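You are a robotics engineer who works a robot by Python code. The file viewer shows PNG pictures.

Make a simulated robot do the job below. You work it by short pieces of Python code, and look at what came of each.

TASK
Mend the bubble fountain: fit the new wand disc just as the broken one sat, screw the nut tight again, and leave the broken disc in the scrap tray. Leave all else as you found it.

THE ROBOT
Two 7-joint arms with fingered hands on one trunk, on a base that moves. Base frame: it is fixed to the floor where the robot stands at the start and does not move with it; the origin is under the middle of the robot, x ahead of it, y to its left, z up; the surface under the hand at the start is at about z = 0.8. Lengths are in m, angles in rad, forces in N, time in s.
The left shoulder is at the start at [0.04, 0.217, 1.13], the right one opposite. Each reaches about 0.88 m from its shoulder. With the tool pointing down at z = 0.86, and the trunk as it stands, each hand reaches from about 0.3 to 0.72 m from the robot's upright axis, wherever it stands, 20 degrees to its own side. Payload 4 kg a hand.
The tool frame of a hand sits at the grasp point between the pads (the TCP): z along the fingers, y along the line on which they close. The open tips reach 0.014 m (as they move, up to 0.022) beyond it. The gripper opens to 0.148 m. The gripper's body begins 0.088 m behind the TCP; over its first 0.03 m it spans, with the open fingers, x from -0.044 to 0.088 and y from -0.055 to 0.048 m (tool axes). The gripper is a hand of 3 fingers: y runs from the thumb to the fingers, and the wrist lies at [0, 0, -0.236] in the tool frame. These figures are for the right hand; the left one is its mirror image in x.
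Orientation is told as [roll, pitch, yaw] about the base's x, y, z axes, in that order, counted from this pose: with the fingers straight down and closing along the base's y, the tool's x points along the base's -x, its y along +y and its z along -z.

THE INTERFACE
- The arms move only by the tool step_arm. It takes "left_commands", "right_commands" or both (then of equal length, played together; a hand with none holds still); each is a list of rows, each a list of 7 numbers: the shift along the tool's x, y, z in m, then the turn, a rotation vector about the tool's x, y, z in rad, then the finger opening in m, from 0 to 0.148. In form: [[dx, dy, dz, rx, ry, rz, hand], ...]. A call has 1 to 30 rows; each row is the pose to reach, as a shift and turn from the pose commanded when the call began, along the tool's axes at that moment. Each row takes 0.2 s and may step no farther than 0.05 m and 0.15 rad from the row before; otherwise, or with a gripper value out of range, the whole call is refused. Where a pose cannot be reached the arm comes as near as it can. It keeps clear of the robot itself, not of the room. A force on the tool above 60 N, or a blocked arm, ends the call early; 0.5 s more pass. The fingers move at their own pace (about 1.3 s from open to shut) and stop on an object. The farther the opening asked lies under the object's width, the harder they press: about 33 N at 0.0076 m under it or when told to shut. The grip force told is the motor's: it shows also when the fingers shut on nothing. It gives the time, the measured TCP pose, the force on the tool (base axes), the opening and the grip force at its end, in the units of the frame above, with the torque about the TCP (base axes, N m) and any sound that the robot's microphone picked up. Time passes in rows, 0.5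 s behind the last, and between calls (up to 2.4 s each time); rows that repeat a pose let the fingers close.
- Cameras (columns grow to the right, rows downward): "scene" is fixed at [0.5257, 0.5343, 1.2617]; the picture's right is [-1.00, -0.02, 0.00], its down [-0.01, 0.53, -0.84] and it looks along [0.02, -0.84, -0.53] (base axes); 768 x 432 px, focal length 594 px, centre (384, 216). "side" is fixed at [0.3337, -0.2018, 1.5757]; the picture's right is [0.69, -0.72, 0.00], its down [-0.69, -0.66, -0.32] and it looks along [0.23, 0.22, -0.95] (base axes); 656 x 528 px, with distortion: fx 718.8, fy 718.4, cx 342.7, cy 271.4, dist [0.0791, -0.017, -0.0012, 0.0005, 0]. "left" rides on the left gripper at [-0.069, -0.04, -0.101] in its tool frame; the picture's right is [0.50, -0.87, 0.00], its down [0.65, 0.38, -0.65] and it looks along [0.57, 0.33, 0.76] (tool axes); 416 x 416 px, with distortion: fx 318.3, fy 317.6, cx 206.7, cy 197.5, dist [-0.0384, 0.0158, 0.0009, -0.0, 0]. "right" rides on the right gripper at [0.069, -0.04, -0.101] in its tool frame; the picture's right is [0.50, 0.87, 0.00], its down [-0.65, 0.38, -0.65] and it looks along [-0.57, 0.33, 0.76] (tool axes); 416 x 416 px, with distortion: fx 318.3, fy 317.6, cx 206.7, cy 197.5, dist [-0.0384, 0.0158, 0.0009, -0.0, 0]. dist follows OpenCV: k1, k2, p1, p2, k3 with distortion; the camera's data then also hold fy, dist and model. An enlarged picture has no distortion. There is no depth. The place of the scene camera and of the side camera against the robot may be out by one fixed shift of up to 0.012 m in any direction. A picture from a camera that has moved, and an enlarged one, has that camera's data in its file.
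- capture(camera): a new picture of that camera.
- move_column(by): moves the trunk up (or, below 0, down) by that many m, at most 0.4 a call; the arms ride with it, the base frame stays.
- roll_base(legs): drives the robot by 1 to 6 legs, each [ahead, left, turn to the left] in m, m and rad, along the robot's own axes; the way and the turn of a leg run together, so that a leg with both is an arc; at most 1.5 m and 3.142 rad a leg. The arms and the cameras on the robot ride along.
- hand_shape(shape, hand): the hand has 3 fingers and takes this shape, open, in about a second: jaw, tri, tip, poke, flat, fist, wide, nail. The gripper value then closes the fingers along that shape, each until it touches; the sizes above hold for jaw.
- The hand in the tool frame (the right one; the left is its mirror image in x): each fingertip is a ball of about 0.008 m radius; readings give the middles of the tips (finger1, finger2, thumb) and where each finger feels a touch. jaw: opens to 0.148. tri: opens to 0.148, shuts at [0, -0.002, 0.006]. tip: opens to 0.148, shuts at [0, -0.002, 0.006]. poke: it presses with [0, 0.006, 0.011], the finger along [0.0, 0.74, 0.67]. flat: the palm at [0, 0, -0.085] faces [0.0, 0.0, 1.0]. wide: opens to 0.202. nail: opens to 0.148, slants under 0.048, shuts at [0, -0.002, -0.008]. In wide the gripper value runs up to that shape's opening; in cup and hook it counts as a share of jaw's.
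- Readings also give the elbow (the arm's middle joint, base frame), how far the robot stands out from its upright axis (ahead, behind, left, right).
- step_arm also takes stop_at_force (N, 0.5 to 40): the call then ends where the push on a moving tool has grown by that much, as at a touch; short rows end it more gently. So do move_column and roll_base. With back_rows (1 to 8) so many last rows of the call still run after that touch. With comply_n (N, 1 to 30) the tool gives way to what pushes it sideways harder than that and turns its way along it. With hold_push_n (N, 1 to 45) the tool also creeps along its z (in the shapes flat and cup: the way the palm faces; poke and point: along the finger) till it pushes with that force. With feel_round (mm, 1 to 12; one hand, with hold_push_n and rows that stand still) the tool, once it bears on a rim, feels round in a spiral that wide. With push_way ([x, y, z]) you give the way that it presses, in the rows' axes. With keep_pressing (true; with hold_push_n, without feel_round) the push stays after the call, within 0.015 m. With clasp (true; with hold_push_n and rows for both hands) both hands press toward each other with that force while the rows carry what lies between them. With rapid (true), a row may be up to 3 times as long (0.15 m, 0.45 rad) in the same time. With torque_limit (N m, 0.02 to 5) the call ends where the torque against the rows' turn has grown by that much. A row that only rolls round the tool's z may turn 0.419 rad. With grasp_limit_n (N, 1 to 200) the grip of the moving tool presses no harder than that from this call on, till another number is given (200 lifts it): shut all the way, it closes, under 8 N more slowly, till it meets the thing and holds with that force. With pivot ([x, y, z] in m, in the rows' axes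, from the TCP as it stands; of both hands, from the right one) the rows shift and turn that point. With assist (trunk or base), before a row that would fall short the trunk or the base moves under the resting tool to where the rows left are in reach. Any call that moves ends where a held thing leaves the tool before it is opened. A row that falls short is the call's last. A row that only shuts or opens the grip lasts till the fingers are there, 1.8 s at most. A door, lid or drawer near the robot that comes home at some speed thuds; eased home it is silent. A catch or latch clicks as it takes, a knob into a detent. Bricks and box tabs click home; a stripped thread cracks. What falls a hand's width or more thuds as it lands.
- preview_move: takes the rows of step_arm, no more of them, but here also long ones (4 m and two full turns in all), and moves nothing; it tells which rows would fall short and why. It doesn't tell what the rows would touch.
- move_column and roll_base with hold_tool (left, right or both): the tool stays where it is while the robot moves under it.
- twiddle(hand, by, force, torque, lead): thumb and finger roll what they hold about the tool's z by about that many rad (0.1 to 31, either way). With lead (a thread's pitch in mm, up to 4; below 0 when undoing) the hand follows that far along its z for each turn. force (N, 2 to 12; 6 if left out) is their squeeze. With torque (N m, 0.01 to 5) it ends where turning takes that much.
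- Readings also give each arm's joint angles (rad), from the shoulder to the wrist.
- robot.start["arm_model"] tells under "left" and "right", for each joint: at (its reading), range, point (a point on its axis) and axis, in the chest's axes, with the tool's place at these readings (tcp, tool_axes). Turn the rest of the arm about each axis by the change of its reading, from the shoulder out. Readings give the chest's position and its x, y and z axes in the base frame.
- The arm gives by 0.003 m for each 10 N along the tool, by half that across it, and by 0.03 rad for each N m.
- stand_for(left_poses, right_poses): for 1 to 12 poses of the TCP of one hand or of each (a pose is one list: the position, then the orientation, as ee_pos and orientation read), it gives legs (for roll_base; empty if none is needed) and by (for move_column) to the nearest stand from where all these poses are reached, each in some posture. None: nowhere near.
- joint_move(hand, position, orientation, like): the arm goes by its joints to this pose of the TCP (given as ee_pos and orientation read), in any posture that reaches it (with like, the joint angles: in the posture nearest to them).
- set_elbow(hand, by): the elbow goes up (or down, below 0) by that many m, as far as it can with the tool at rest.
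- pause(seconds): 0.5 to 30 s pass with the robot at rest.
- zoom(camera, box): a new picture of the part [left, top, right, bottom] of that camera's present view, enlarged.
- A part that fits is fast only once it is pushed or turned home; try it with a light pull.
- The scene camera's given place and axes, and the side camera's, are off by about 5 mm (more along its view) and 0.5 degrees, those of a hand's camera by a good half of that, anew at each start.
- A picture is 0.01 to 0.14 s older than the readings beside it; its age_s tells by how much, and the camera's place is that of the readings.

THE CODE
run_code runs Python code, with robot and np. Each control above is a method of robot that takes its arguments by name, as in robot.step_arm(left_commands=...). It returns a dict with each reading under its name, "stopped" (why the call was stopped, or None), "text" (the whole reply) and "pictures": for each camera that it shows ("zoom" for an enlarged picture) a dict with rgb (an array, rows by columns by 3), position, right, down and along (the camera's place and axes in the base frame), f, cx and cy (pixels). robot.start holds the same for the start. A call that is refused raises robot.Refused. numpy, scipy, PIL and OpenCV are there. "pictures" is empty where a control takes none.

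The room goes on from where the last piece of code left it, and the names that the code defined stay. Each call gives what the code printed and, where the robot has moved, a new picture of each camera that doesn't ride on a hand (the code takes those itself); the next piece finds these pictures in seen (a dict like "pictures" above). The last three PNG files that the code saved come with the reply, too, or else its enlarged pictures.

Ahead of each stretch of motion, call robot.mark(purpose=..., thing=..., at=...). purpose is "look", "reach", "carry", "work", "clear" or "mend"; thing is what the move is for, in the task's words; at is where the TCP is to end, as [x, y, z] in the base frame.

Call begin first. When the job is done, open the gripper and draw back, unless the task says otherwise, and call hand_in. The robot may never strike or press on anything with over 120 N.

Request:
begin()

```text
The code runs in /workdir/runs/start0.
time: 0.0
left_ee_pos: [0.4322, 0.1322, 1.0229]
left_orientation: [-0.001, 0.0, 0.001]
left_contact_force: [-1.1, 0.7, 0.7]
left_torque: [0.0, 0.06, 0.01]
left_width: 0.1479
left_grasp_force: 0.0
left_shape: jaw
left_fingertips: [[-0.0703, 0.041, 0.0062], [0.0708, 0.0408, 0.006], [-0.0004, -0.0823, 0.006]]
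left_joint angles: [1.834, 0.592, -1.484, 1.944, -2.004, 2.108, -0.909]
left_elbow: [0.3464, 0.3944, 1.2163]
right_ee_pos: [0.4784, -0.2587, 0.9514]
right_orientation: [0.001, 0.003, -0.002]
right_contact_force: [0.6, 0.3, -0.1]
right_torque: [0.0, 0.03, 0.03]
right_width: 0.1478
right_grasp_force: 0.1
right_shape: jaw
right_fingertips: [[0.0705, 0.0407, 0.0059], [-0.0708, 0.0411, 0.0061], [0.0, -0.0817, 0.0055]]
right_joint angles: [1.592, 0.857, -1.396, 1.85, -2.267, 2.173, 1.812]
right_elbow: [0.2998, -0.4714, 1.1373]
trunk travel left (down, up): [-0.3, 0.206]
robot x, y, heading: [-0.0012, -0.0026, -0.001]
stands out: [0.562, 0.276, 0.459, 0.545]
chest position: [0.0053, -0.001, 1.1281]
chest axes: [[1.0, 0.0, -0.0046], [0.0, 1.0, 0.0005], [0.0046, -0.0005, 1.0]]
at 0 s; pictures: scene, side
```

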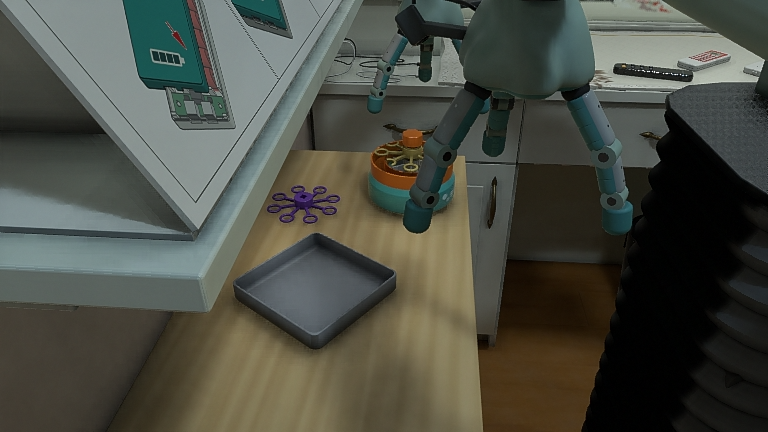

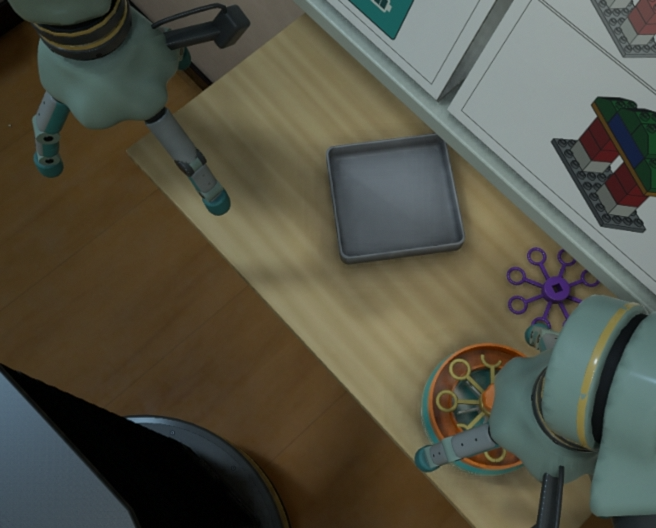

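```python
from PIL import Image
import json
print(robot.start.keys())
for k,v in robot.start.items():
    if k not in('pictures','text'): print(k, v)
def save(p,name,scale=1):
    im=Image.fromarray(p['rgb'])
    if scale!=1: im=im.resize((int(im.width*scale),int(im.height*scale)),Image.LANCZOS)
    im.save(name)
z1=robot.zoom(camera='scene',box=[350,115,478,230])
print(z1.keys(), {k:v for k,v in z1['pictures']['zoom'].items() if k!='rgb'})
save(z1['pictures']['zoom'],'a.png')
z2=robot.zoom(camera='scene',box=[255,165,355,240])
save(z2['pictures']['zoom'],'b.png')
r=robot.capture(camera='right')
save(r['pictures']['right'],'c.png',2)
print({k:v for k,v in r['pictures']['right'].items() if k!='rgb'})
```

```text
dict_keys(['stopped', 'text', 'time', 'left_ee_pos', 'left_orientation', 'left_contact_force', 'left_torque', 'left_width', 'left_grasp_force', 'left_shape', 'left_fingertips', 'left_joint angles', 'left_elbow', 'right_ee_pos', 'right_orientation', 'right_contact_force', 'right_torque', 'right_width', 'right_grasp_force', 'right_shape', 'right_fingertips', 'right_joint angles', 'right_elbow', 'trunk travel left (down, up)', 'robot x, y, heading', 'stands out', 'chest position', 'chest axes', 'pictures', 'arm_model'])
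stopped None
time 0.0
left_ee_pos [0.4322, 0.1322, 1.0229]
left_orientation [-0.001, 0.0, 0.001]
left_contact_force [-1.1, 0.7, 0.7]
left_torque [0.0, 0.06, 0.01]
left_width 0.1479
left_grasp_force 0.0
left_shape jaw
left_fingertips [[-0.0703, 0.041, 0.0062], [0.0708, 0.0408, 0.006], [-0.0004, -0.0823, 0.006]]
left_joint angles [1.834, 0.592, -1.484, 1.944, -2.004, 2.108, -0.909]
left_elbow [0.3464, 0.3944, 1.2163]
right_ee_pos [0.4784, -0.2587, 0.9514]
right_orientation [0.001, 0.003, -0.002]
right_contact_force [0.6, 0.3, -0.1]
right_torque [0.0, 0.03, 0.03]
right_width 0.1478
right_grasp_force 0.1
right_shape jaw
right_fingertips [[0.0705, 0.0407, 0.0059], [-0.0708, 0.0411, 0.0061], [0.0, -0.0817, 0.0055]]
right_joint angles [1.592, 0.857, -1.396, 1.85, -2.267, 2.173, 1.812]
right_elbow [0.2998, -0.4714, 1.1373]
trunk travel left (down, up) [-0.3, 0.206]
robot x, y, heading [-0.0012, -0.0026, -0.001]
stands out [0.562, 0.276, 0.459, 0.545]
chest position [0.0053, -0.001, 1.1281]
chest axes [[1.0, 0.0, -0.0046], [0.0, 1.0, 0.0005], [0.0046, -0.0005, 1.0]]
arm_model {'left': {'at': [1.83469, 0.59149, -1.48388, 1.94517, -2.00434, 2.10749, -0.90879], 'range': [[-1.15192, 2.96706], [-0.40143, 2.56563], [-2.56563, 2.56563], [0.03491, 2.51327], [-2.86234, 2.86234], [-2.86234, 2.86234], [-3.00197, 3.00197]], 'point': [[0.0349, 0.147, 0.0009], [0.0349, 0.2172, 0.0009], [0.1226, 0.2783, 0.025], [0.3426, 0.396, 0.0881], [0.387, 0.316, 0.1088], [0.4219, 0.1321, 0.1343], [0.4223, 0.1321, 0.0793]], 'axis': [[0.0, -1.0, 0.0005], [-0.2652, 0.0005, 0.9642], [-0.8003, -0.5578, -0.2199], [0.3109, -0.0726, -0.9477], [-0.1845, 0.9735, -0.1351], [0.5273, 0.6837, 0.5045], [-0.0084, 0.0003, 1.0]], 'slides': [False, False, False, False, False, False, False], 'tcp': [0.4238, 0.1321, -0.1013],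 'tool_axes': [[-1.0, -0.001, -0.0085], [-0.001, 1.0, -0.0003], [0.0084, -0.0003, -1.0]]}, 'right': {'at': [1.59122, 0.85661, -1.39661, 1.84987, -2.26718, 2.17328, 1.81183], 'range': [[-1.15192, 2.96706], [-0.40143, 2.56563], [-2.56563, 2.56563], [0.03491, 2.51327], [-2.86234, 2.86234], [-2.86234, 2.86234], [-3.00197, 3.00197]], 'point': [[0.0349, -0.1458, 0.0011], [0.0349, -0.2159, 0.0011], [0.1066, -0.2987, 0.0029], [0.2963, -0.4725, 0.013], [0.3685, -0.4154, 0.031], [0.4687, -0.2589, 0.0649], [0.4691, -0.2588, 0.0099]], 'axis': [[0.0, -1.0, 0.0005], [0.025, -0.0005, -0.9997], [0.6548, -0.7556, 0.0168], [-0.1556, -0.113, 0.9813], [0.5305, 0.8284, 0.1795], [-0.2018, 0.8415, -0.5011], [0.0078, 0.0008, -1.0]], 'slides': [False, False, False, False, False, False, False], 'tcp': [0.4705, -0.2587, -0.1707], 'tool_axes': [[-1.0, 0.0011, -0.0078], [0.0011, 1.0, 0.0008], [0.0078, 0.0008, -1.0]]}}
dict_keys(['stopped', 'text', '3.76 times; it has an f, cx and cy of its own', 'pictures']) {'position': array([0.5257, 0.5343, 1.2617]), 'right': array([-0.9998, -0.0182,  0.    ]), 'down': array([-0.0098,  0.5347, -0.845 ]), 'along': array([ 0.0154, -0.8449, -0.5348]), 'f': 2229.3, 'cx': 271.3, 'cy': 379.4, 'age_s': 0.116}
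{'position': array([ 0.4095, -0.2989,  1.0539]), 'right': array([-0.4993,  0.8664,  0.0026]), 'down': array([0.656 , 0.3762, 0.6543]), 'along': array([ 0.5659,  0.3284, -0.7563]), 'f': 318.3, 'cx': 206.7, 'cy': 197.5, 'fy': 317.6, 'dist': array([-0.0384,  0.0158,  0.0009, -0.    ,  0.    ]), 'model': 'radial', 'age_s': 0.118}
at 0 s; pictures: a.png, b.png, c.png
```

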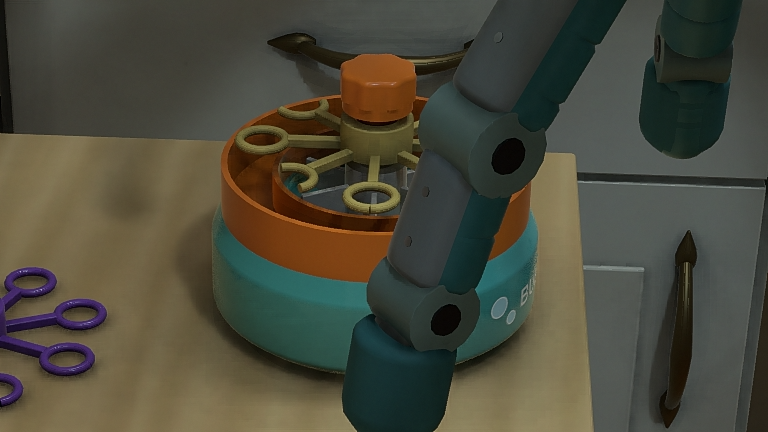

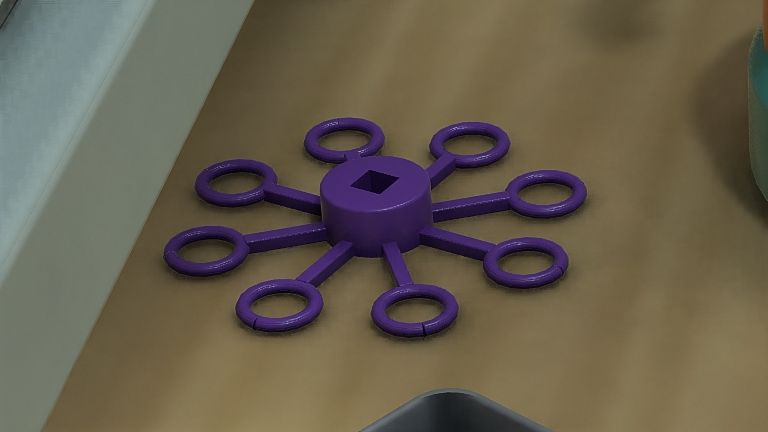

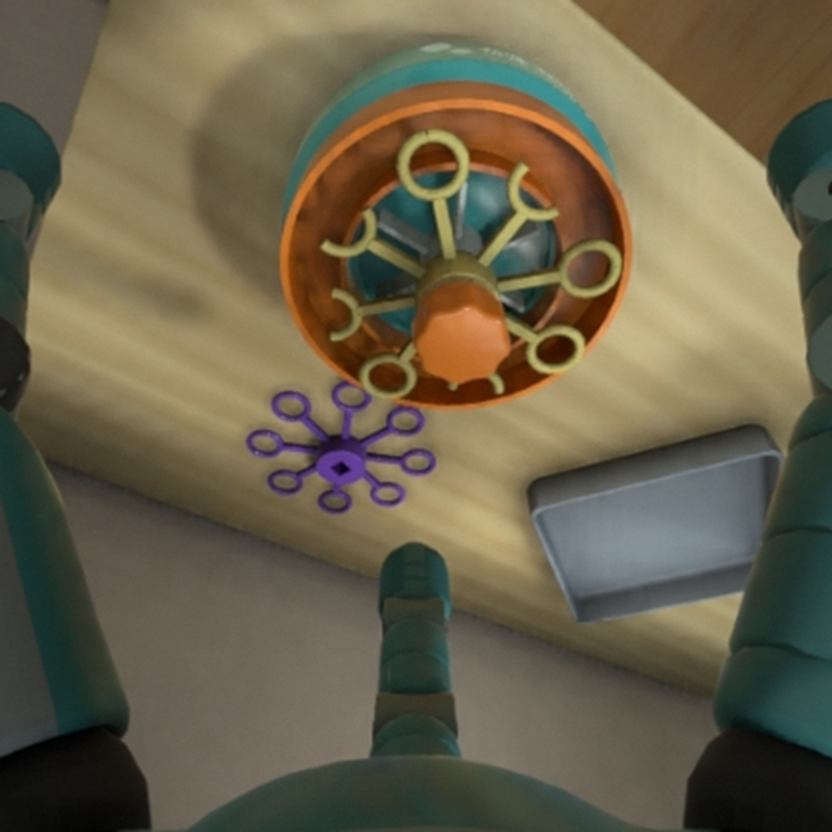

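```python
P={}
def Z(cam,box,name):
    p=robot.zoom(camera=cam,box=box)['pictures']['zoom']
    P[name]=p
    save(p,name+'.png')
    print(name,p['rgb'].shape,{k:v for k,v in p.items() if k!='rgb'})
    return p
P['s_f']=z1['pictures']['zoom'];P['s_d']=z2['pictures']['zoom'];P['r0']=r['pictures']['right']
Z('right',[130,15,330,215],'r_f')
Z('side',[405,330,565,490],'d_f')
Z('side',[495,235,615,345],'d_d')
```

```text
r_f (416, 416, 3) {'position': array([ 0.4095, -0.2989,  1.0539]), 'right': array([-0.4993,  0.8664,  0.0026]), 'down': array([0.656 , 0.3762, 0.6543]), 'along': array([ 0.5659,  0.3284, -0.7563]), 'f': 650.1, 'cx': 159.3, 'cy': 379.9, 'age_s': 0.118}
d_f (527, 656, 3) {'position': array([ 0.3337, -0.2018,  1.5757]), 'right': array([ 0.6912, -0.7226,  0.    ]), 'down': array([-0.6854, -0.6556, -0.3169]), 'along': array([ 0.229 ,  0.2191, -0.9485]), 'f': 2383.8, 'cx': -140.2, 'cy': -193.2, 'age_s': 0.103}
d_d (527, 656, 3) {'position': array([ 0.3337, -0.2018,  1.5757]), 'right': array([ 0.6912, -0.7226,  0.    ]), 'down': array([-0.6854, -0.6556, -0.3169]), 'along': array([ 0.229 ,  0.2191, -0.9485]), 'f': 3456.7, 'cx': -684.2, 'cy': 174.2, 'age_s': 0.103}
at 0 s; pictures: r_f.png, d_f.png, d_d.png
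```

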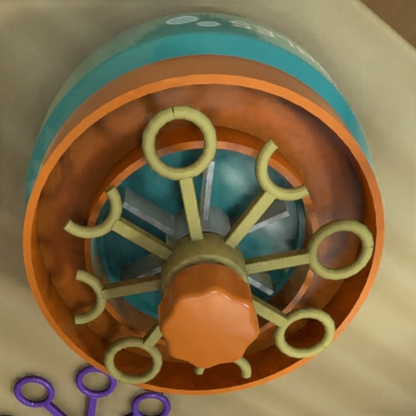

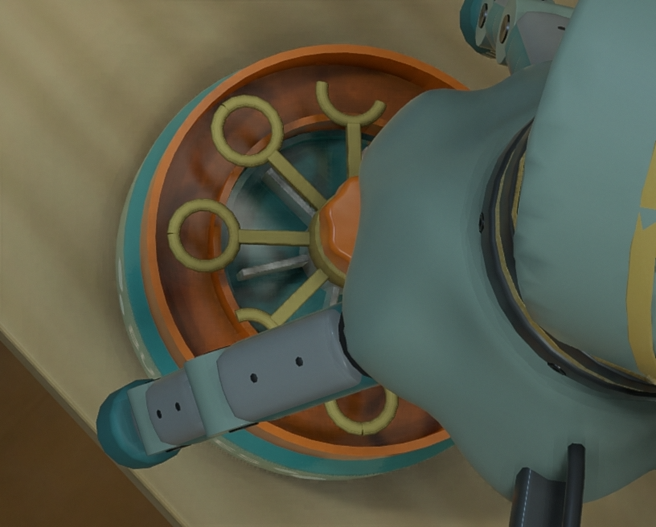

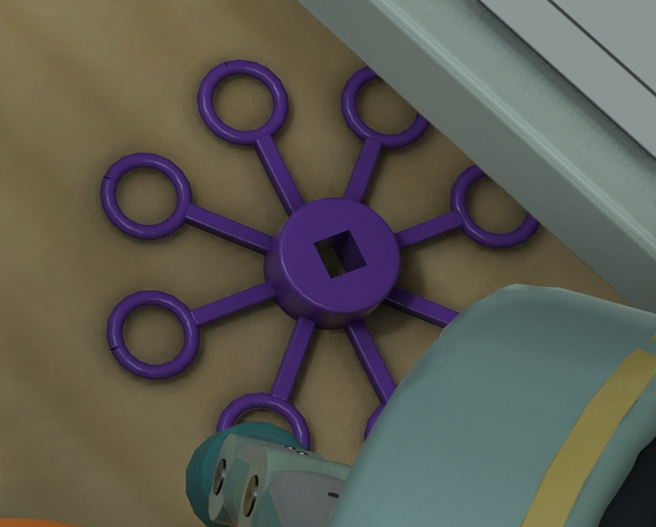

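```python
Z('right',[115,180,225,270],'r_d')
Z('scene',[385,120,449,184],'s_n')
l=robot.capture(camera='left')
P['l0']=l['pictures']['left']
save(P['l0'],'l0.png',2)
```

```text
r_d (416, 416, 3) {'position': array([ 0.4095, -0.2989,  1.0539]), 'right': array([-0.4993,  0.8664,  0.0026]), 'down': array([0.656 , 0.3762, 0.6543]), 'along': array([ 0.5659,  0.3284, -0.7563]), 'f': 1199.0, 'cx': 346.9, 'cy': 103.7, 'age_s': 0.118}
s_n (432, 768, 3) {'position': array([0.5257, 0.5343, 1.2617]), 'right': array([-0.9998, -0.0182,  0.    ]), 'down': array([-0.0098,  0.5347, -0.845 ]), 'along': array([ 0.0154, -0.8449, -0.5348]), 'f': 4005.8, 'cx': 161.2, 'cy': 648.0, 'age_s': 0.116}
at 0 s; pictures: r_d.png, s_n.png, l0.png
```

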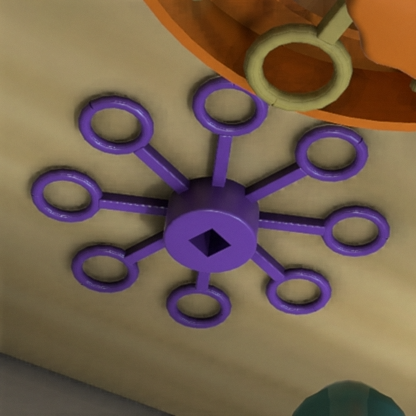

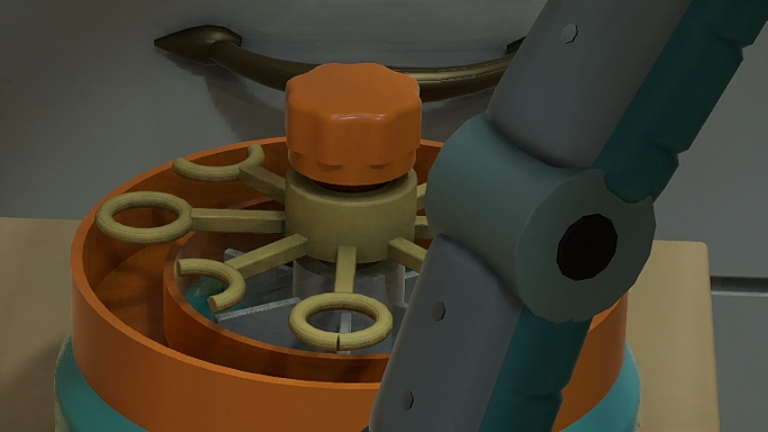

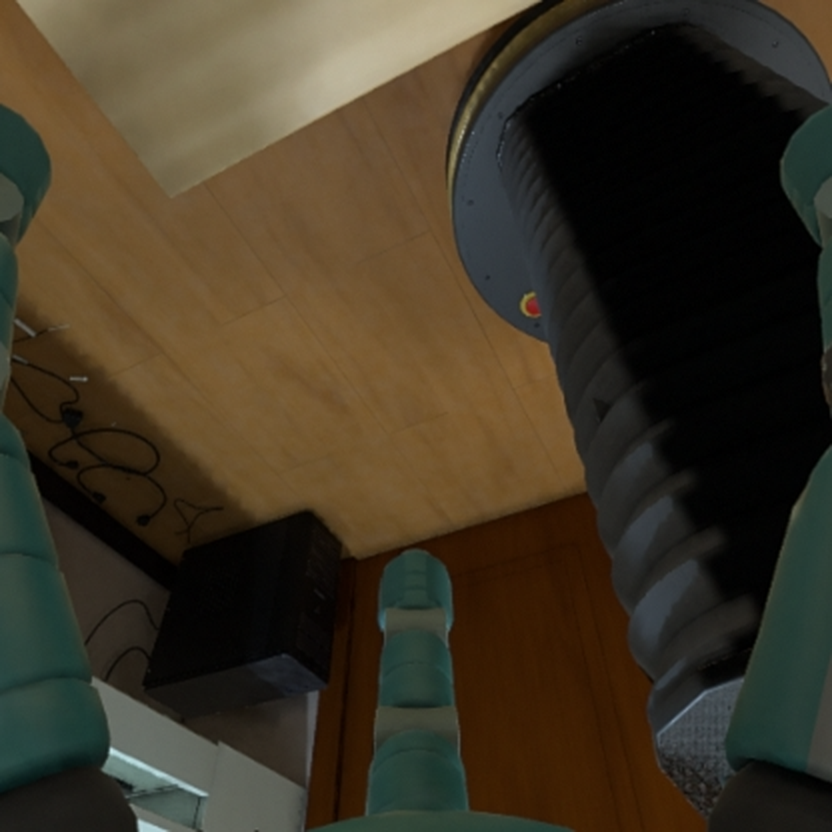

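```python
import cv2
from scipy.spatial.transform import Rotation as Rot
from scipy.optimize import least_squares
np.set_printoptions(precision=4,suppress=True)
def ray(p,u,v):
    f=p['f'];fy=p.get('fy',f)
    if 'dist' in p and p['dist'] is not None:
        K=np.array([[f,0,p['cx']],[0,fy,p['cy']],[0,0,1.]])
        x,y=cv2.undistortPoints(np.array([[[u,v]]],float),K,np.array(p['dist'],float))[0,0]
    else:
        x=(u-p['cx'])/f;y=(v-p['cy'])/fy
    d=x*np.array(p['right'])+y*np.array(p['down'])+np.array(p['along'])
    return np.array(p['position'],float),d/np.linalg.norm(d)
def proj(p,X):
    X=np.atleast_2d(X)-np.array(p['position'])
    c=np.stack([X@p['right'],X@p['down'],X@p['along']],1)
    f=p['f'];fy=p.get('fy',f)
    x=c[:,0]/c[:,2];y=c[:,1]/c[:,2]
    if 'dist' in p and p['dist'] is not None:
        k1,k2,p1,p2,k3=p['dist'];r2=x*x+y*y
        s=1+k1*r2+k2*r2**2+k3*r2**3
        x,y=x*s+2*p1*x*y+p2*(r2+2*x*x),y*s+p1*(r2+2*y*y)+2*p2*x*y
    return np.stack([x*f+p['cx'],y*fy+p['cy']],1)
def tri(*obs):
    A=np.zeros((3,3));b=np.zeros(3);rs=[]
    for p,u,v in obs:
        o,d=ray(p,u,v);M=np.eye(3)-np.outer(d,d);A+=M;b+=M@o;rs.append((o,M))
    X=np.linalg.solve(A,b)
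    return X,[round(float(np.linalg.norm(M@(X-o))),4) for o,M in rs]
def onz(p,u,v,z):
    o,d=ray(p,u,v);return o+d*(z-o[2])/d[2]
S0=robot.start['pictures']['scene'];D0=robot.start['pictures']['side']
print({k:v for k,v in D0.items() if k!='rgb'})
print('nut top',tri((P['s_n'],353,91),(P['r_f'],205,331)))
print('hub new top',tri((P['s_d'],374,182),(P['r_d'],209,242),(P['d_d'],340,254)))
print(tri((P['s_d'],374,182),(P['r_d'],209,242)),tri((P['r_d'],209,242),(P['d_d'],340,254)),tri((P['s_d'],374,182),(P['d_d'],340,254)))
for z in (0.79,0.8,0.81):
  print(z)
  print(' table corners',onz(S0,465,155,z),onz(S0,290,150,z),onz(D0,127,151,z),onz(D0,305,13,z),onz(P['l0'],86,98,z))
  print(' tray',[onz(S0,u,v,z+.02) for u,v in[(316,233),(396,272),(316,337),(234,283)]],[onz(D0,u,v,z+.02) for u,v in[(328,148),(443,135),(465,243),(342,261)]])
```

```text
{'position': array([ 0.3337, -0.2018,  1.5757]), 'right': array([ 0.6912, -0.7226,  0.    ]), 'down': array([-0.6854, -0.6556, -0.3169]), 'along': array([ 0.229 ,  0.2191, -0.9485]), 'f': 718.8, 'cx': 342.7, 'cy': 271.4, 'fy': 718.4, 'dist': array([ 0.0791, -0.017 , -0.0012,  0.0005,  0.    ]), 'model': 'radial', 'age_s': 0.103}
nut top (array([ 0.4975, -0.2351,  0.9114]), [0.0025, 0.0025])
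hub new top (array([ 0.657 , -0.2077,  0.8218]), [0.002, 0.0073, 0.0062])
(array([ 0.6535, -0.2061,  0.8217]), [0.0042, 0.0042]) (array([ 0.6649, -0.2053,  0.8096]), [0.0058, 0.0058]) (array([ 0.6594, -0.2096,  0.8242]), [0.0027, 0.0027])
0.79
 table corners [ 0.3993 -0.4159  0.79  ] [ 0.7128 -0.4303  0.79  ] [0.454  0.2743 0.79  ] [0.7444 0.2587 0.79  ] [0.4432 0.2789 0.79  ]
 tray [array([ 0.6305, -0.1344,  0.81  ]), array([ 0.5215, -0.0499,  0.81  ]), array([0.6074, 0.0655, 0.81  ]), array([ 0.7171, -0.0247,  0.81  ])] [array([0.6182, 0.0946, 0.81  ]), array([0.7252, 0.0072, 0.81  ]), array([ 0.6391, -0.1017,  0.81  ]), array([ 0.527 , -0.0158,  0.81  ])]
0.8
 table corners [ 0.402  -0.3957  0.8   ] [ 0.7088 -0.4099  0.8   ] [0.4524 0.2682 0.8   ] [0.7392 0.2528 0.8   ] [0.445  0.2733 0.8   ]
 tray [array([ 0.6282, -0.1196,  0.82  ]), array([ 0.5216, -0.037 ,  0.82  ]), array([0.6056, 0.0759, 0.82  ]), array([ 0.7128, -0.0124,  0.82  ])] [array([0.6145, 0.0907, 0.82  ]), array([0.7201, 0.0045, 0.82  ]), array([ 0.6351, -0.103 ,  0.82  ]), array([ 0.5244, -0.0182,  0.82  ])]
0.81
 table corners [ 0.4047 -0.3756  0.81  ] [ 0.7049 -0.3894  0.81  ] [0.4509 0.2621 0.81  ] [0.734 0.247 0.81 ] [0.4467 0.2677 0.81  ]
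 tray [array([ 0.6258, -0.1047,  0.83  ]), array([ 0.5217, -0.024 ,  0.83  ]), array([0.6038, 0.0863, 0.83  ]), array([0.7086, 0.    , 0.83  ])] [array([0.6108, 0.0868, 0.83  ]), array([0.715 , 0.0018, 0.83  ]), array([ 0.6311, -0.1044,  0.83  ]), array([ 0.5219, -0.0207,  0.83  ])]
at 0 s; pictures: none, as the robot has not moved
```

```python
def Rtool(o):
    R0=np.array([[-1,0,0],[0,1,0],[0,0,-1.]])
    return Rot.from_euler('xyz',o).as_matrix()@R0
st=robot.start
tips={}
for h in('left','right'):
    R=Rtool(st[h+'_orientation'])
    tips[h]=np.array(st[h+'_ee_pos'])+np.array(st[h+'_fingertips'])@R.T
    print(h,tips[h],proj(S0,tips[h]),proj(D0,tips[h]))
def plane(p,a,b):
    o,d1=ray(p,*a);_,d2=ray(p,*b);n=np.cross(d1,d2);return n/np.linalg.norm(n),o
def line2(pa,pb,ys):
    out=[]
    for y in ys:
        A=np.array([pa[0],pb[0],[0,1,0]]);b=np.array([pa[0]@pa[1],pb[0]@pb[1],y]);out.append(np.linalg.solve(A,b))
    return np.array(out)
save(S0,'S0.png',2);save(D0,'D0.png',2)
```

```text
left [[0.5025 0.1733 1.0167]
 [0.3614 0.1729 1.0169]
 [0.4327 0.0499 1.017 ]] [[424.6    235.3981]
 [617.8287 236.8984]
 [496.1691 159.4682]] [[170.4544  65.5929]
 [ 46.1953 168.1461]
 [208.0682 205.1834]]
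right [[ 0.408  -0.2179  0.9458]
 [ 0.5493 -0.2177  0.9451]
 [ 0.4782 -0.3404  0.9458]] [[481.1615 116.8825]
 [376.7224 116.5931]
 [425.469   84.9572]] [[417.177  459.6272]
 [522.8916 341.4834]
 [586.1012 503.9236]]
at 0 s; pictures: S0.png, D0.png
```

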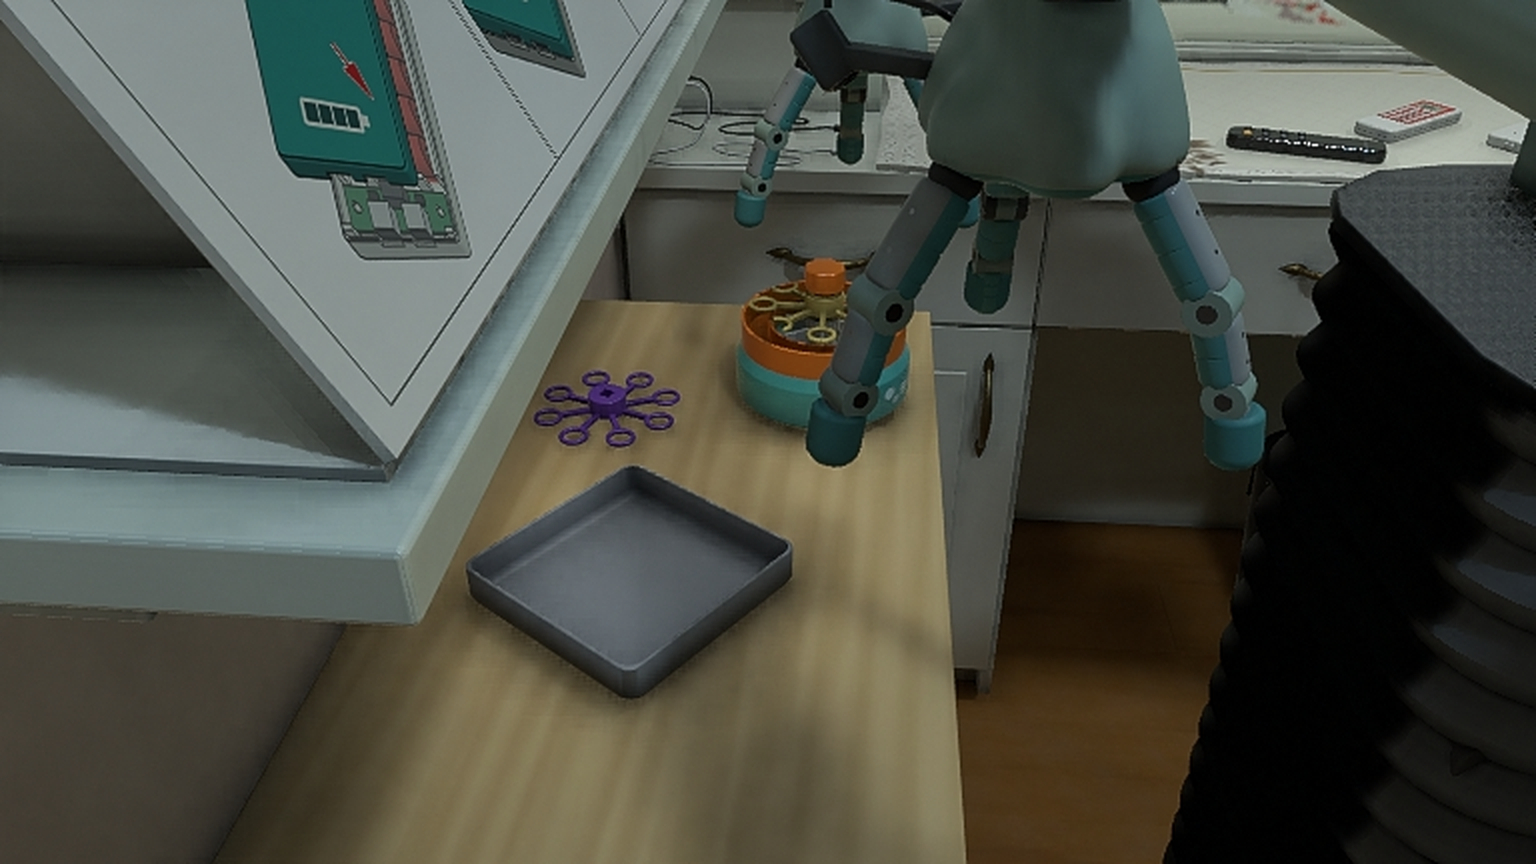

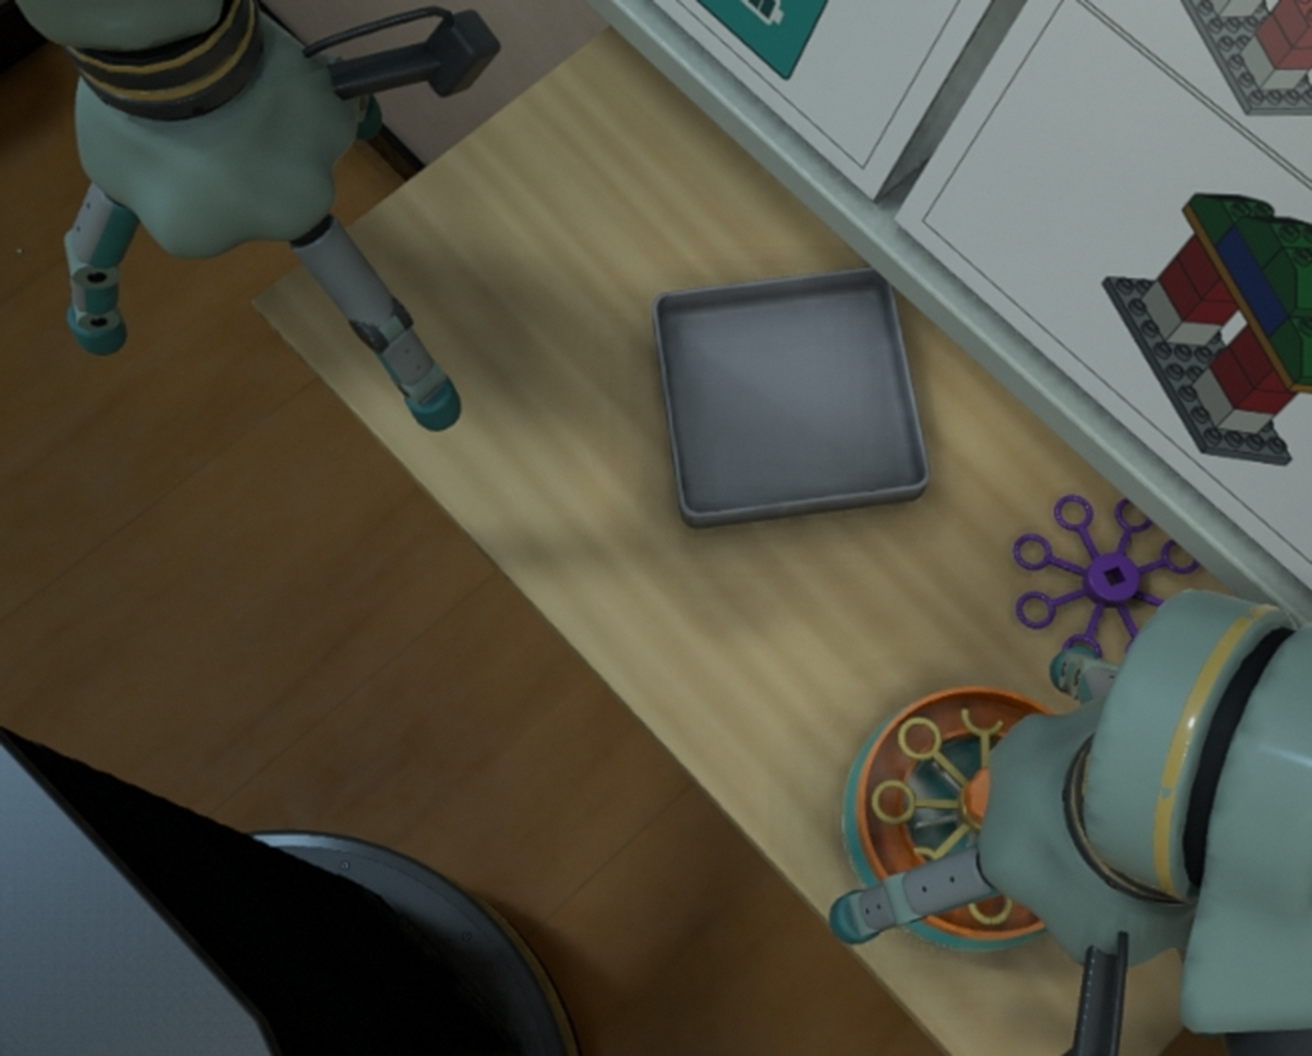

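```python
Z('scene',[160,0,400,330],'s_sh')
Z('side',[280,0,656,330],'d_sh')
Z('scene',[340,40,660,250],'s_tips')
```

```text
s_sh (432, 768, 3) {'position': array([0.5257, 0.5343, 1.2617]), 'right': array([-0.9998, -0.0182,  0.    ]), 'down': array([-0.0098,  0.5347, -0.845 ]), 'along': array([ 0.0154, -0.8449, -0.5348]), 'f': 776.9, 'cx': 502.7, 'cy': 282.8, 'age_s': 0.116}
d_sh (527, 656, 3) {'position': array([ 0.3337, -0.2018,  1.5757]), 'right': array([ 0.6912, -0.7226,  0.    ]), 'down': array([-0.6854, -0.6556, -0.3169]), 'along': array([ 0.229 ,  0.2191, -0.9485]), 'f': 1160.1, 'cx': 129.3, 'cy': 432.7, 'age_s': 0.103}
s_tips (432, 768, 3) {'position': array([0.5257, 0.5343, 1.2617]), 'right': array([-0.9998, -0.0182,  0.    ]), 'down': array([-0.0098,  0.5347, -0.845 ]), 'along': array([ 0.0154, -0.8449, -0.5348]), 'f': 1220.8, 'cx': 145.4, 'cy': 362.1, 'age_s': 0.116}
at 0 s; pictures: s_sh.png, d_sh.png, s_tips.png
```

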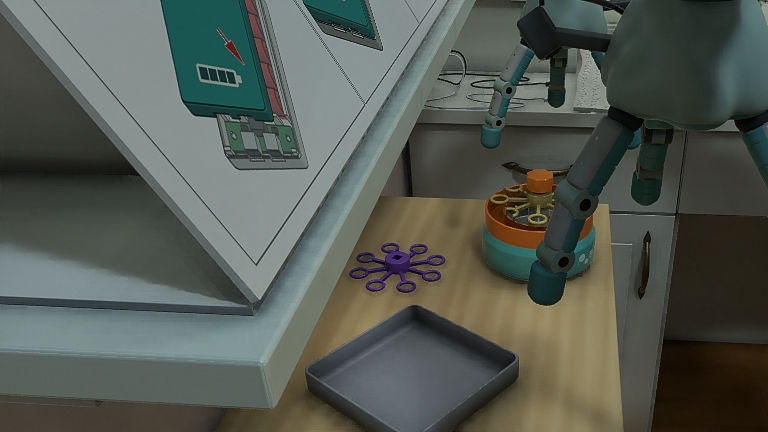

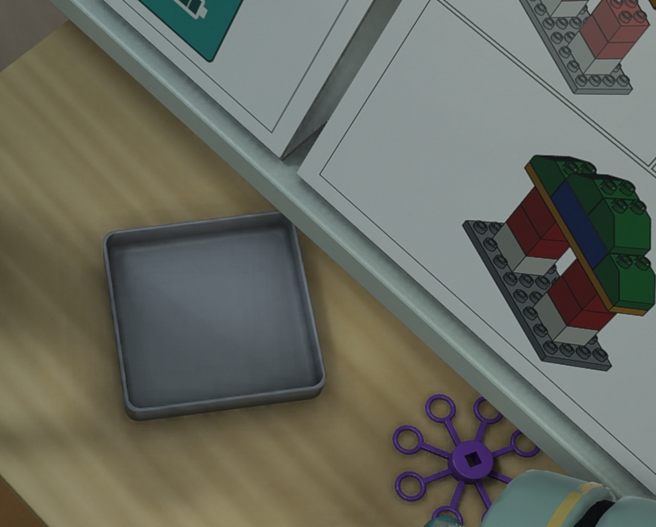

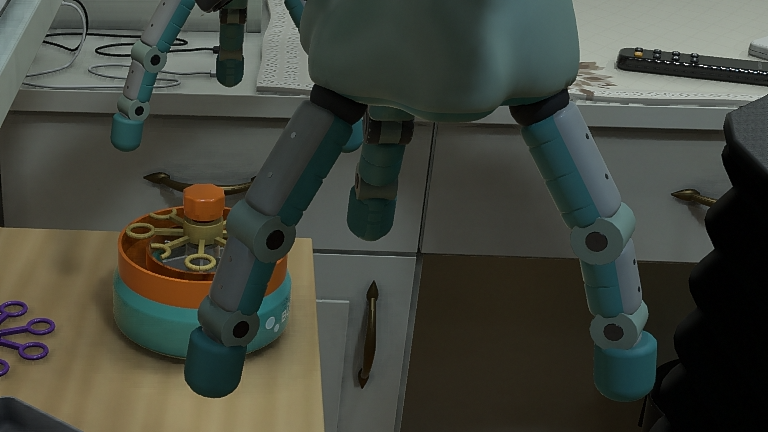

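```python
camof={'s':'scene','d':'side','r':'right'}
obs={
'nA':[('s_d',344,140),('r_d',67,194)],
'nB':[('s_d',469,144),('r_d',116,124)],
'nC':[('s_d',546,193),('r_d',230,105),('d_d',263,437)],
'nD':[('s_d',526,262),('r_d',331,153),('d_d',153,334)],
'nE':[('s_d',414,309),('r_d',356,231),('d_d',146,196)],
'nF':[('s_d',279,305),('r_d',298,290),('d_d',243,101)],
'nG':[('s_d',206,250),('r_d',198,305),('d_d',386,105)],
'nH':[('s_d',236,182),('r_d',105,267),('d_d',495,206)],
'hub':[('s_d',374,182),('r_d',209,242),('d_d',340,254)],
'o-5':[('s_n',144,216),('r_f',133,361)],
'o85':[('s_n',340,321),('r_f',305,333),('d_f',248,131)],
'o130':[('r_f',340,250),('d_f',203,234)],
'o220':[('r_f',179,143),('d_f',361,404)],
'nut':[('s_n',353,91),('r_f',205,331)],
't1':[('s_0',316,233.5),('d_0',464,243),('r_0',266,247)],
't2':[('s_0',395,272),('d_0',342,258),('r_0',385,214)],
't3':[('s_0',316,335.5),('d_0',328,149)],
't4':[('s_0',234.5,284),('d_0',440,135.5),('r_0',289,310)],
}
P['s_0']=S0;P['d_0']=D0;P['r_0']=P['r0']
known=[(tips['left'][0],'s_tips',213,372),(tips['left'][1],'s_tips',625,373),(tips['left'][2],'s_tips',370,219),(tips['right'][1],'s_tips',126,136),(tips['right'][2],'s_tips',229,74),
(tips['left'][1],'d_0',49,164),(tips['left'][2],'d_0',216.5,202),(tips['right'][0],'d_f',130,428)]
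def corr(p,dp,rv):
    q=dict(p);R=Rot.from_rotvec(rv).as_matrix()
    q['position']=np.array(p['position'])+dp
    for k in('right','down','along'):q[k]=R@np.array(p[k])
    return q
names=list(obs)
X0=np.array([tri(*[(P[n],u,v) for n,u,v in obs[k]])[0] for k in names])
def unpack(x):
    c=x[:3];cams={'s':(c+x[3:6],x[6:9]),'d':(c+x[9:12],x[12:15]),'r':(x[15:18],x[18:21])}
    return cams,x[21:].reshape(-1,3)
def res(x):
    cams,X=unpack(x)
    r=list(x[:3]/.007)+list(x[3:6]/.005)+list(x[6:9]/.007)+list(x[9:12]/.005)+list(x[12:15]/.007)+list(x[15:18]/.002)+list(x[18:21]/.004)
    def one(Xk,n,u,v,s):
        o,d=ray(corr(P[n],*cams[n[0]]),u,v);e=(Xk-o);return list((e-d*(e@d))/s)
    for k,Xk in zip(names,X):
        for n,u,v in obs[k]: r+=one(Xk,n,u,v,.0015 if k[0]=='t' else .0005)
    for Xk,n,u,v in known:r+=one(Xk,n,u,v,.002)
    zs=X[:8,2];r+=list((zs-zs.mean())/.0003)
    zs=X[9:13,2];r+=list((zs-zs.mean())/.0005)
    zs=X[14:18,2];r+=list((zs-zs.mean())/.001)
    return np.array(r)
sol=least_squares(res,np.r_[np.zeros(21),X0.ravel()],loss='soft_l1')
CAM,X=unpack(sol.x);print(CAM,sol.cost)
W=dict(zip(names,X))
for k in names:print(k,W[k])
def C(n): return corr(P[n],*CAM[n[0]])
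print('bottom edge',line2(plane(C('s_sh'),(274,407),(476,0)),plane(C('d_sh'),(48,0),(560,466)),[0.25,0,-0.2,-0.3]))
print('top edge',line2(plane(C('s_sh'),(262,363),(452,0)),plane(C('d_sh'),(72,0),(600,478)),[0.25,0,-0.2,-0.3]))
print('ring centre',X[:8].mean(0),np.linalg.norm(X[:8,:2]-X[:8,:2].mean(0),axis=1),np.degrees(np.arctan2(*(X[:8,:2]-X[:8,:2].mean(0)).T[::-1])))
```

```text
{'s': (array([-0.0046,  0.0038, -0.0106]), array([ 0.0014, -0.0014,  0.0039])), 'd': (array([-0.0028,  0.0077, -0.0142]), array([-0.    ,  0.0031, -0.0007])), 'r': (array([-0.0013, -0.0003,  0.0005]), array([ 0.0023,  0.0008, -0.0004]))} 25.609545646720875
nA [ 0.6698 -0.2435  0.8013]
nB [ 0.6365 -0.2418  0.8014]
nC [ 0.6141 -0.2169  0.8014]
nD [ 0.6159 -0.1835  0.8014]
nE [ 0.6407 -0.161   0.8014]
nF [ 0.6742 -0.1628  0.8013]
nG [ 0.6966 -0.1876  0.8014]
nH [ 0.6945 -0.2211  0.8013]
hub [ 0.6555 -0.2023  0.813 ]
o-5 [ 0.5423 -0.2321  0.871 ]
o85 [ 0.5013 -0.1856  0.8709]
o130 [ 0.4697 -0.1961  0.8708]
o220 [ 0.4651 -0.2591  0.8711]
nut [ 0.499  -0.2303  0.9015]
t1 [ 0.6229 -0.0972  0.8193]
t2 [ 0.5182 -0.0167  0.8195]
t3 [0.6022 0.0908 0.8201]
t4 [0.7055 0.009  0.8202]
bottom edge [[ 0.5477  0.25    1.1678]
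 [ 0.5472  0.      1.1397]
 [ 0.5468 -0.2     1.1172]
 [ 0.5466 -0.3     1.106 ]]
top edge [[ 0.5409  0.25    1.1959]
 [ 0.5011  0.      1.2463]
 [ 0.4692 -0.2     1.2866]
 [ 0.4532 -0.3     1.3068]]
ring centre [ 0.6553 -0.2023  0.8014] [0.0437 0.0438 0.0437 0.0436 0.0438 0.0438 0.0438 0.0435] [ -70.5852 -115.4181 -160.4586  154.4721  109.4547   64.406    19.5395
  -25.6537]
at 0 s; pictures: none, as the robot has not moved
```

```python
for z in (1.0,1.05,1.08,1.1,1.12,1.14,1.16):
    a=[onz(C('s_sh'),274,407,z),onz(C('s_sh'),476,0,z)];b=[onz(C('d_sh'),48,0,z),onz(C('d_sh'),560,466,z)]
    print(z,'scene',a,'side',b)
# card corner / gap as common features
print('table corners',onz(C('s_0'),465,155.5,.8),onz(C('s_0'),290,150,.8),onz(C('d_0'),127,151,.8),onz(C('s_0'),483,432,.8))
print('wall',onz(C('s_0'),172,313,.8),onz(C('s_0'),107,432,.8),onz(C('r_0'),22,230,.8),onz(C('r_0'),358,348,.8))
Z('scene',[0,200,260,340],'s_sh2')
```

```text
1.0 scene [array([0.6379, 0.2565, 1.    ]), array([ 0.5845, -0.6026,  1.    ])] side [array([0.6239, 0.1529, 1.    ]), array([ 0.6019, -0.2341,  1.    ])]
1.05 scene [array([0.6147, 0.3126, 1.05  ]), array([ 0.5718, -0.3755,  1.05  ])] side [array([0.5978, 0.122 , 1.05  ]), array([ 0.5778, -0.2306,  1.05  ])]
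1.08 scene [array([0.6007, 0.3462, 1.08  ]), array([ 0.5643, -0.2392,  1.08  ])] side [array([0.5821, 0.1034, 1.08  ]), array([ 0.5633, -0.2284,  1.08  ])]
1.1 scene [array([0.5914, 0.3687, 1.1   ]), array([ 0.5592, -0.1484,  1.1   ])] side [array([0.5717, 0.0911, 1.1   ]), array([ 0.5536, -0.227 ,  1.1   ])]
1.12 scene [array([0.5821, 0.3911, 1.12  ]), array([ 0.5542, -0.0575,  1.12  ])] side [array([0.5613, 0.0787, 1.12  ]), array([ 0.544 , -0.2256,  1.12  ])]
1.14 scene [array([0.5728, 0.4135, 1.14  ]), array([0.5491, 0.0333, 1.14  ])] side [array([0.5508, 0.0663, 1.14  ]), array([ 0.5343, -0.2242,  1.14  ])]
1.16 scene [array([0.5635, 0.4359, 1.16  ]), array([0.5441, 0.1242, 1.16  ])] side [array([0.5404, 0.054 , 1.16  ]), array([ 0.5247, -0.2227,  1.16  ])]
table corners [ 0.4049 -0.3656  0.8   ] [ 0.7038 -0.3809  0.8   ] [0.4454 0.267  0.8   ] [0.4402 0.189  0.8   ]
wall [0.7722 0.0367 0.8   ] [0.7792 0.1961 0.8   ] [ 0.7489 -0.3508  0.8   ] [0.7789 0.2376 0.8   ]
s_sh2 (432, 768, 3) {'position': array([0.5257, 0.5343, 1.2617]), 'right': array([-0.9998, -0.0182,  0.    ]), 'down': array([-0.0098,  0.5347, -0.845 ]), 'along': array([ 0.0154, -0.8449, -0.5348]), 'f': 1753.0, 'cx': 1134.3, 'cy': 56.5, 'age_s': 0.116}
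at 0 s; pictures: s_sh2.png
```

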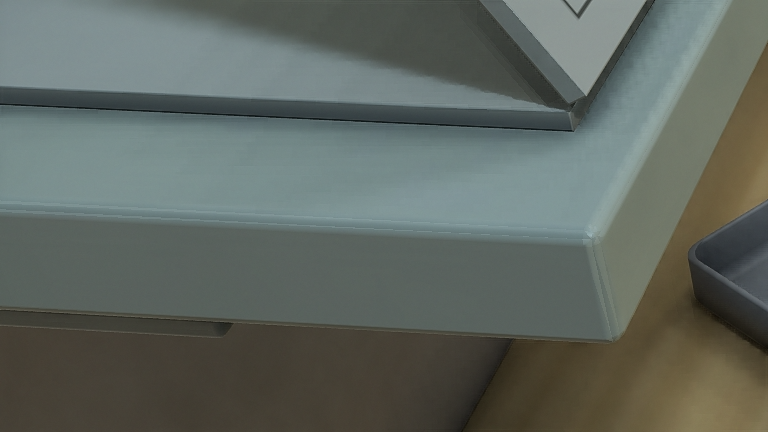

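```python
Z('scene',[200,0,380,101],'s_sh3')
Z('side',[290,0,500,168],'d_sh3')
Z('side',[400,60,520,156],'d_sh4')
```

```text
s_sh3 (432, 768, 3) {'position': array([0.5257, 0.5343, 1.2617]), 'right': array([-0.9998, -0.0182,  0.    ]), 'down': array([-0.0098,  0.5347, -0.845 ]), 'along': array([ 0.0154, -0.8449, -0.5348]), 'f': 2532.1, 'cx': 785.1, 'cy': 921.6, 'age_s': 0.116}
d_sh3 (527, 656, 3) {'position': array([ 0.3337, -0.2018,  1.5757]), 'right': array([ 0.6912, -0.7226,  0.    ]), 'down': array([-0.6854, -0.6556, -0.3169]), 'along': array([ 0.229 ,  0.2191, -0.9485]), 'f': 2256.6, 'cx': 165.0, 'cy': 846.0, 'age_s': 0.103}
d_sh4 (527, 656, 3) {'position': array([ 0.3337, -0.2018,  1.5757]), 'right': array([ 0.6912, -0.7226,  0.    ]), 'down': array([-0.6854, -0.6556, -0.3169]), 'along': array([ 0.229 ,  0.2191, -0.9485]), 'f': 3955.7, 'cx': -312.8, 'cy': 1156.0, 'age_s': 0.103}
at 0 s; pictures: s_sh3.png, d_sh3.png, d_sh4.png
```

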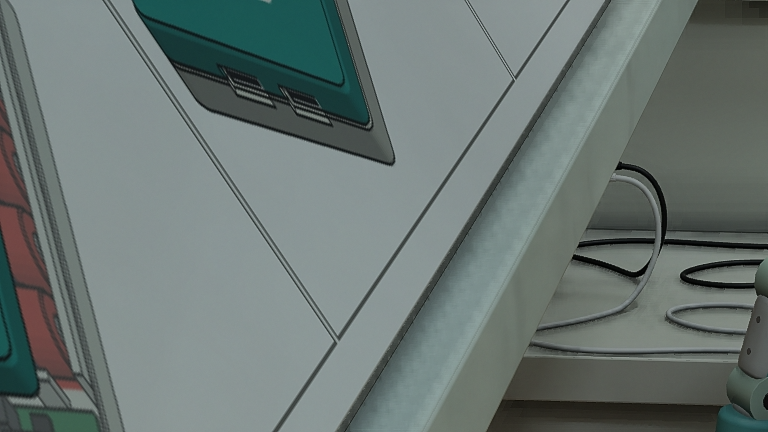

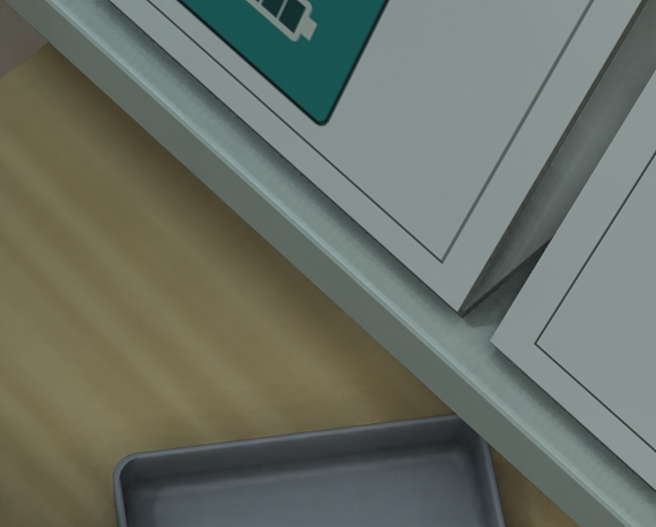

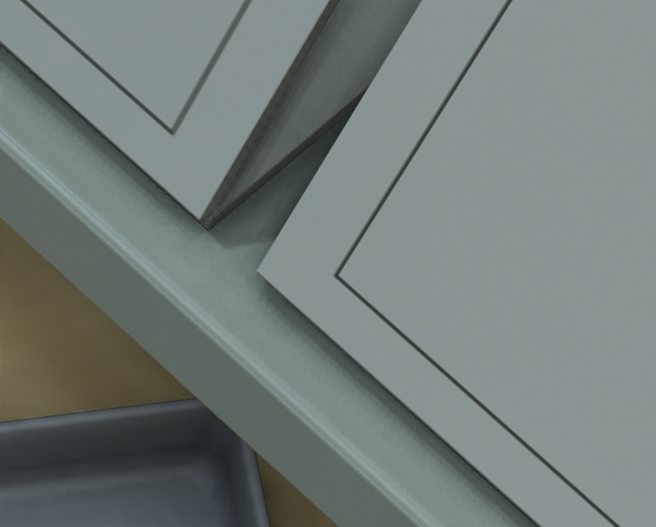

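```python
for z in np.arange(1.04,1.2,.02):
    a=[onz(C('s_0'),196,203,z),onz(C('s_sh3'),338,341,z),onz(C('s_sh3'),515,78,z)]
    a3=a[2]+(a[2]-a[0])/2
    print(round(z,2),np.array(a)[:,1],a3,onz(C('d_sh3'),443,262,z))
for z in np.arange(1.02,1.18,.02):
    # thickness
    b=onz(C('s_sh2'),618,340,z);o,d=ray(C('s_sh2'),592,237);t=o+d*(b[1]-o[1])/d[1]
    b2=onz(C('d_sh4'),200,400,z)
    n,o2=plane(C('d_sh4'),(0,130),(455,527));zt=(n@o2-n[0]*b2[0]-n[1]*b2[1])/n[2]
    print(round(z,2),t[2]-z,zt-z)
```

```text
1.04 [ 0.1915 -0.0562 -0.3081] [ 0.6137 -0.5579  1.04  ] [ 0.6247 -0.0143  1.04  ]
1.06 [ 0.2243  0.0001 -0.228 ] [ 0.6049 -0.4541  1.06  ] [ 0.6134 -0.0212  1.06  ]
1.08 [ 0.2572  0.0564 -0.1478] [ 0.5962 -0.3503  1.08  ] [ 0.6022 -0.0281  1.08  ]
1.1 [ 0.29    0.1127 -0.0676] [ 0.5874 -0.2465  1.1   ] [ 0.5909 -0.035   1.1   ]
1.12 [0.3228 0.169  0.0125] [ 0.5786 -0.1427  1.12  ] [ 0.5796 -0.0419  1.12  ]
1.14 [0.3557 0.2253 0.0927] [ 0.5698 -0.0388  1.14  ] [ 0.5684 -0.0488  1.14  ]
1.16 [0.3885 0.2816 0.1728] [0.5611 0.065  1.16  ] [ 0.5571 -0.0557  1.16  ]
1.18 [0.4213 0.3379 0.253 ] [0.5523 0.1688 1.18  ] [ 0.5458 -0.0626  1.18  ]
1.02 0.0255970548724056 0.02353521791458424
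1.04 0.023382292360746737 0.022665945867782034
1.06 0.021167529849087874 0.021796673820979606
1.08 0.01895276733742901 0.0209274017741774
1.1 0.016738004825770147 0.02005812972737475
1.12 0.014523242314111284 0.019188857680572324
1.14 0.012308479802452421 0.018319585633769897
1.16 0.010093717290793558 0.017450313586967692
at 0 s; pictures: none, as the robot has not moved
```

```python
Z('scene',[130,170,270,249],'s_sh5')
Z('side',[440,280,656,528],'d_wr')
Z('side',[0,0,270,230],'d_lh')
```

```text
s_sh5 (432, 768, 3) {'position': array([0.5257, 0.5343, 1.2617]), 'right': array([-0.9998, -0.0182,  0.    ]), 'down': array([-0.0098,  0.5347, -0.845 ]), 'along': array([ 0.0154, -0.8449, -0.5348]), 'f': 3245.2, 'cx': 1390.2, 'cy': 251.5, 'age_s': 0.116}
d_wr (527, 656, 3) {'position': array([ 0.3337, -0.2018,  1.5757]), 'right': array([ 0.6912, -0.7226,  0.    ]), 'down': array([-0.6854, -0.6556, -0.3169]), 'along': array([ 0.229 ,  0.2191, -0.9485]), 'f': 1543.3, 'cx': -70.8, 'cy': -18.6, 'age_s': 0.103}
d_lh (527, 656, 3) {'position': array([ 0.3337, -0.2018,  1.5757]), 'right': array([ 0.6912, -0.7226,  0.    ]), 'down': array([-0.6854, -0.6556, -0.3169]), 'along': array([ 0.229 ,  0.2191, -0.9485]), 'f': 1666.0, 'cx': 784.3, 'cy': 621.3, 'age_s': 0.103}
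at 0 s; pictures: s_sh5.png, d_wr.png, d_lh.png
```

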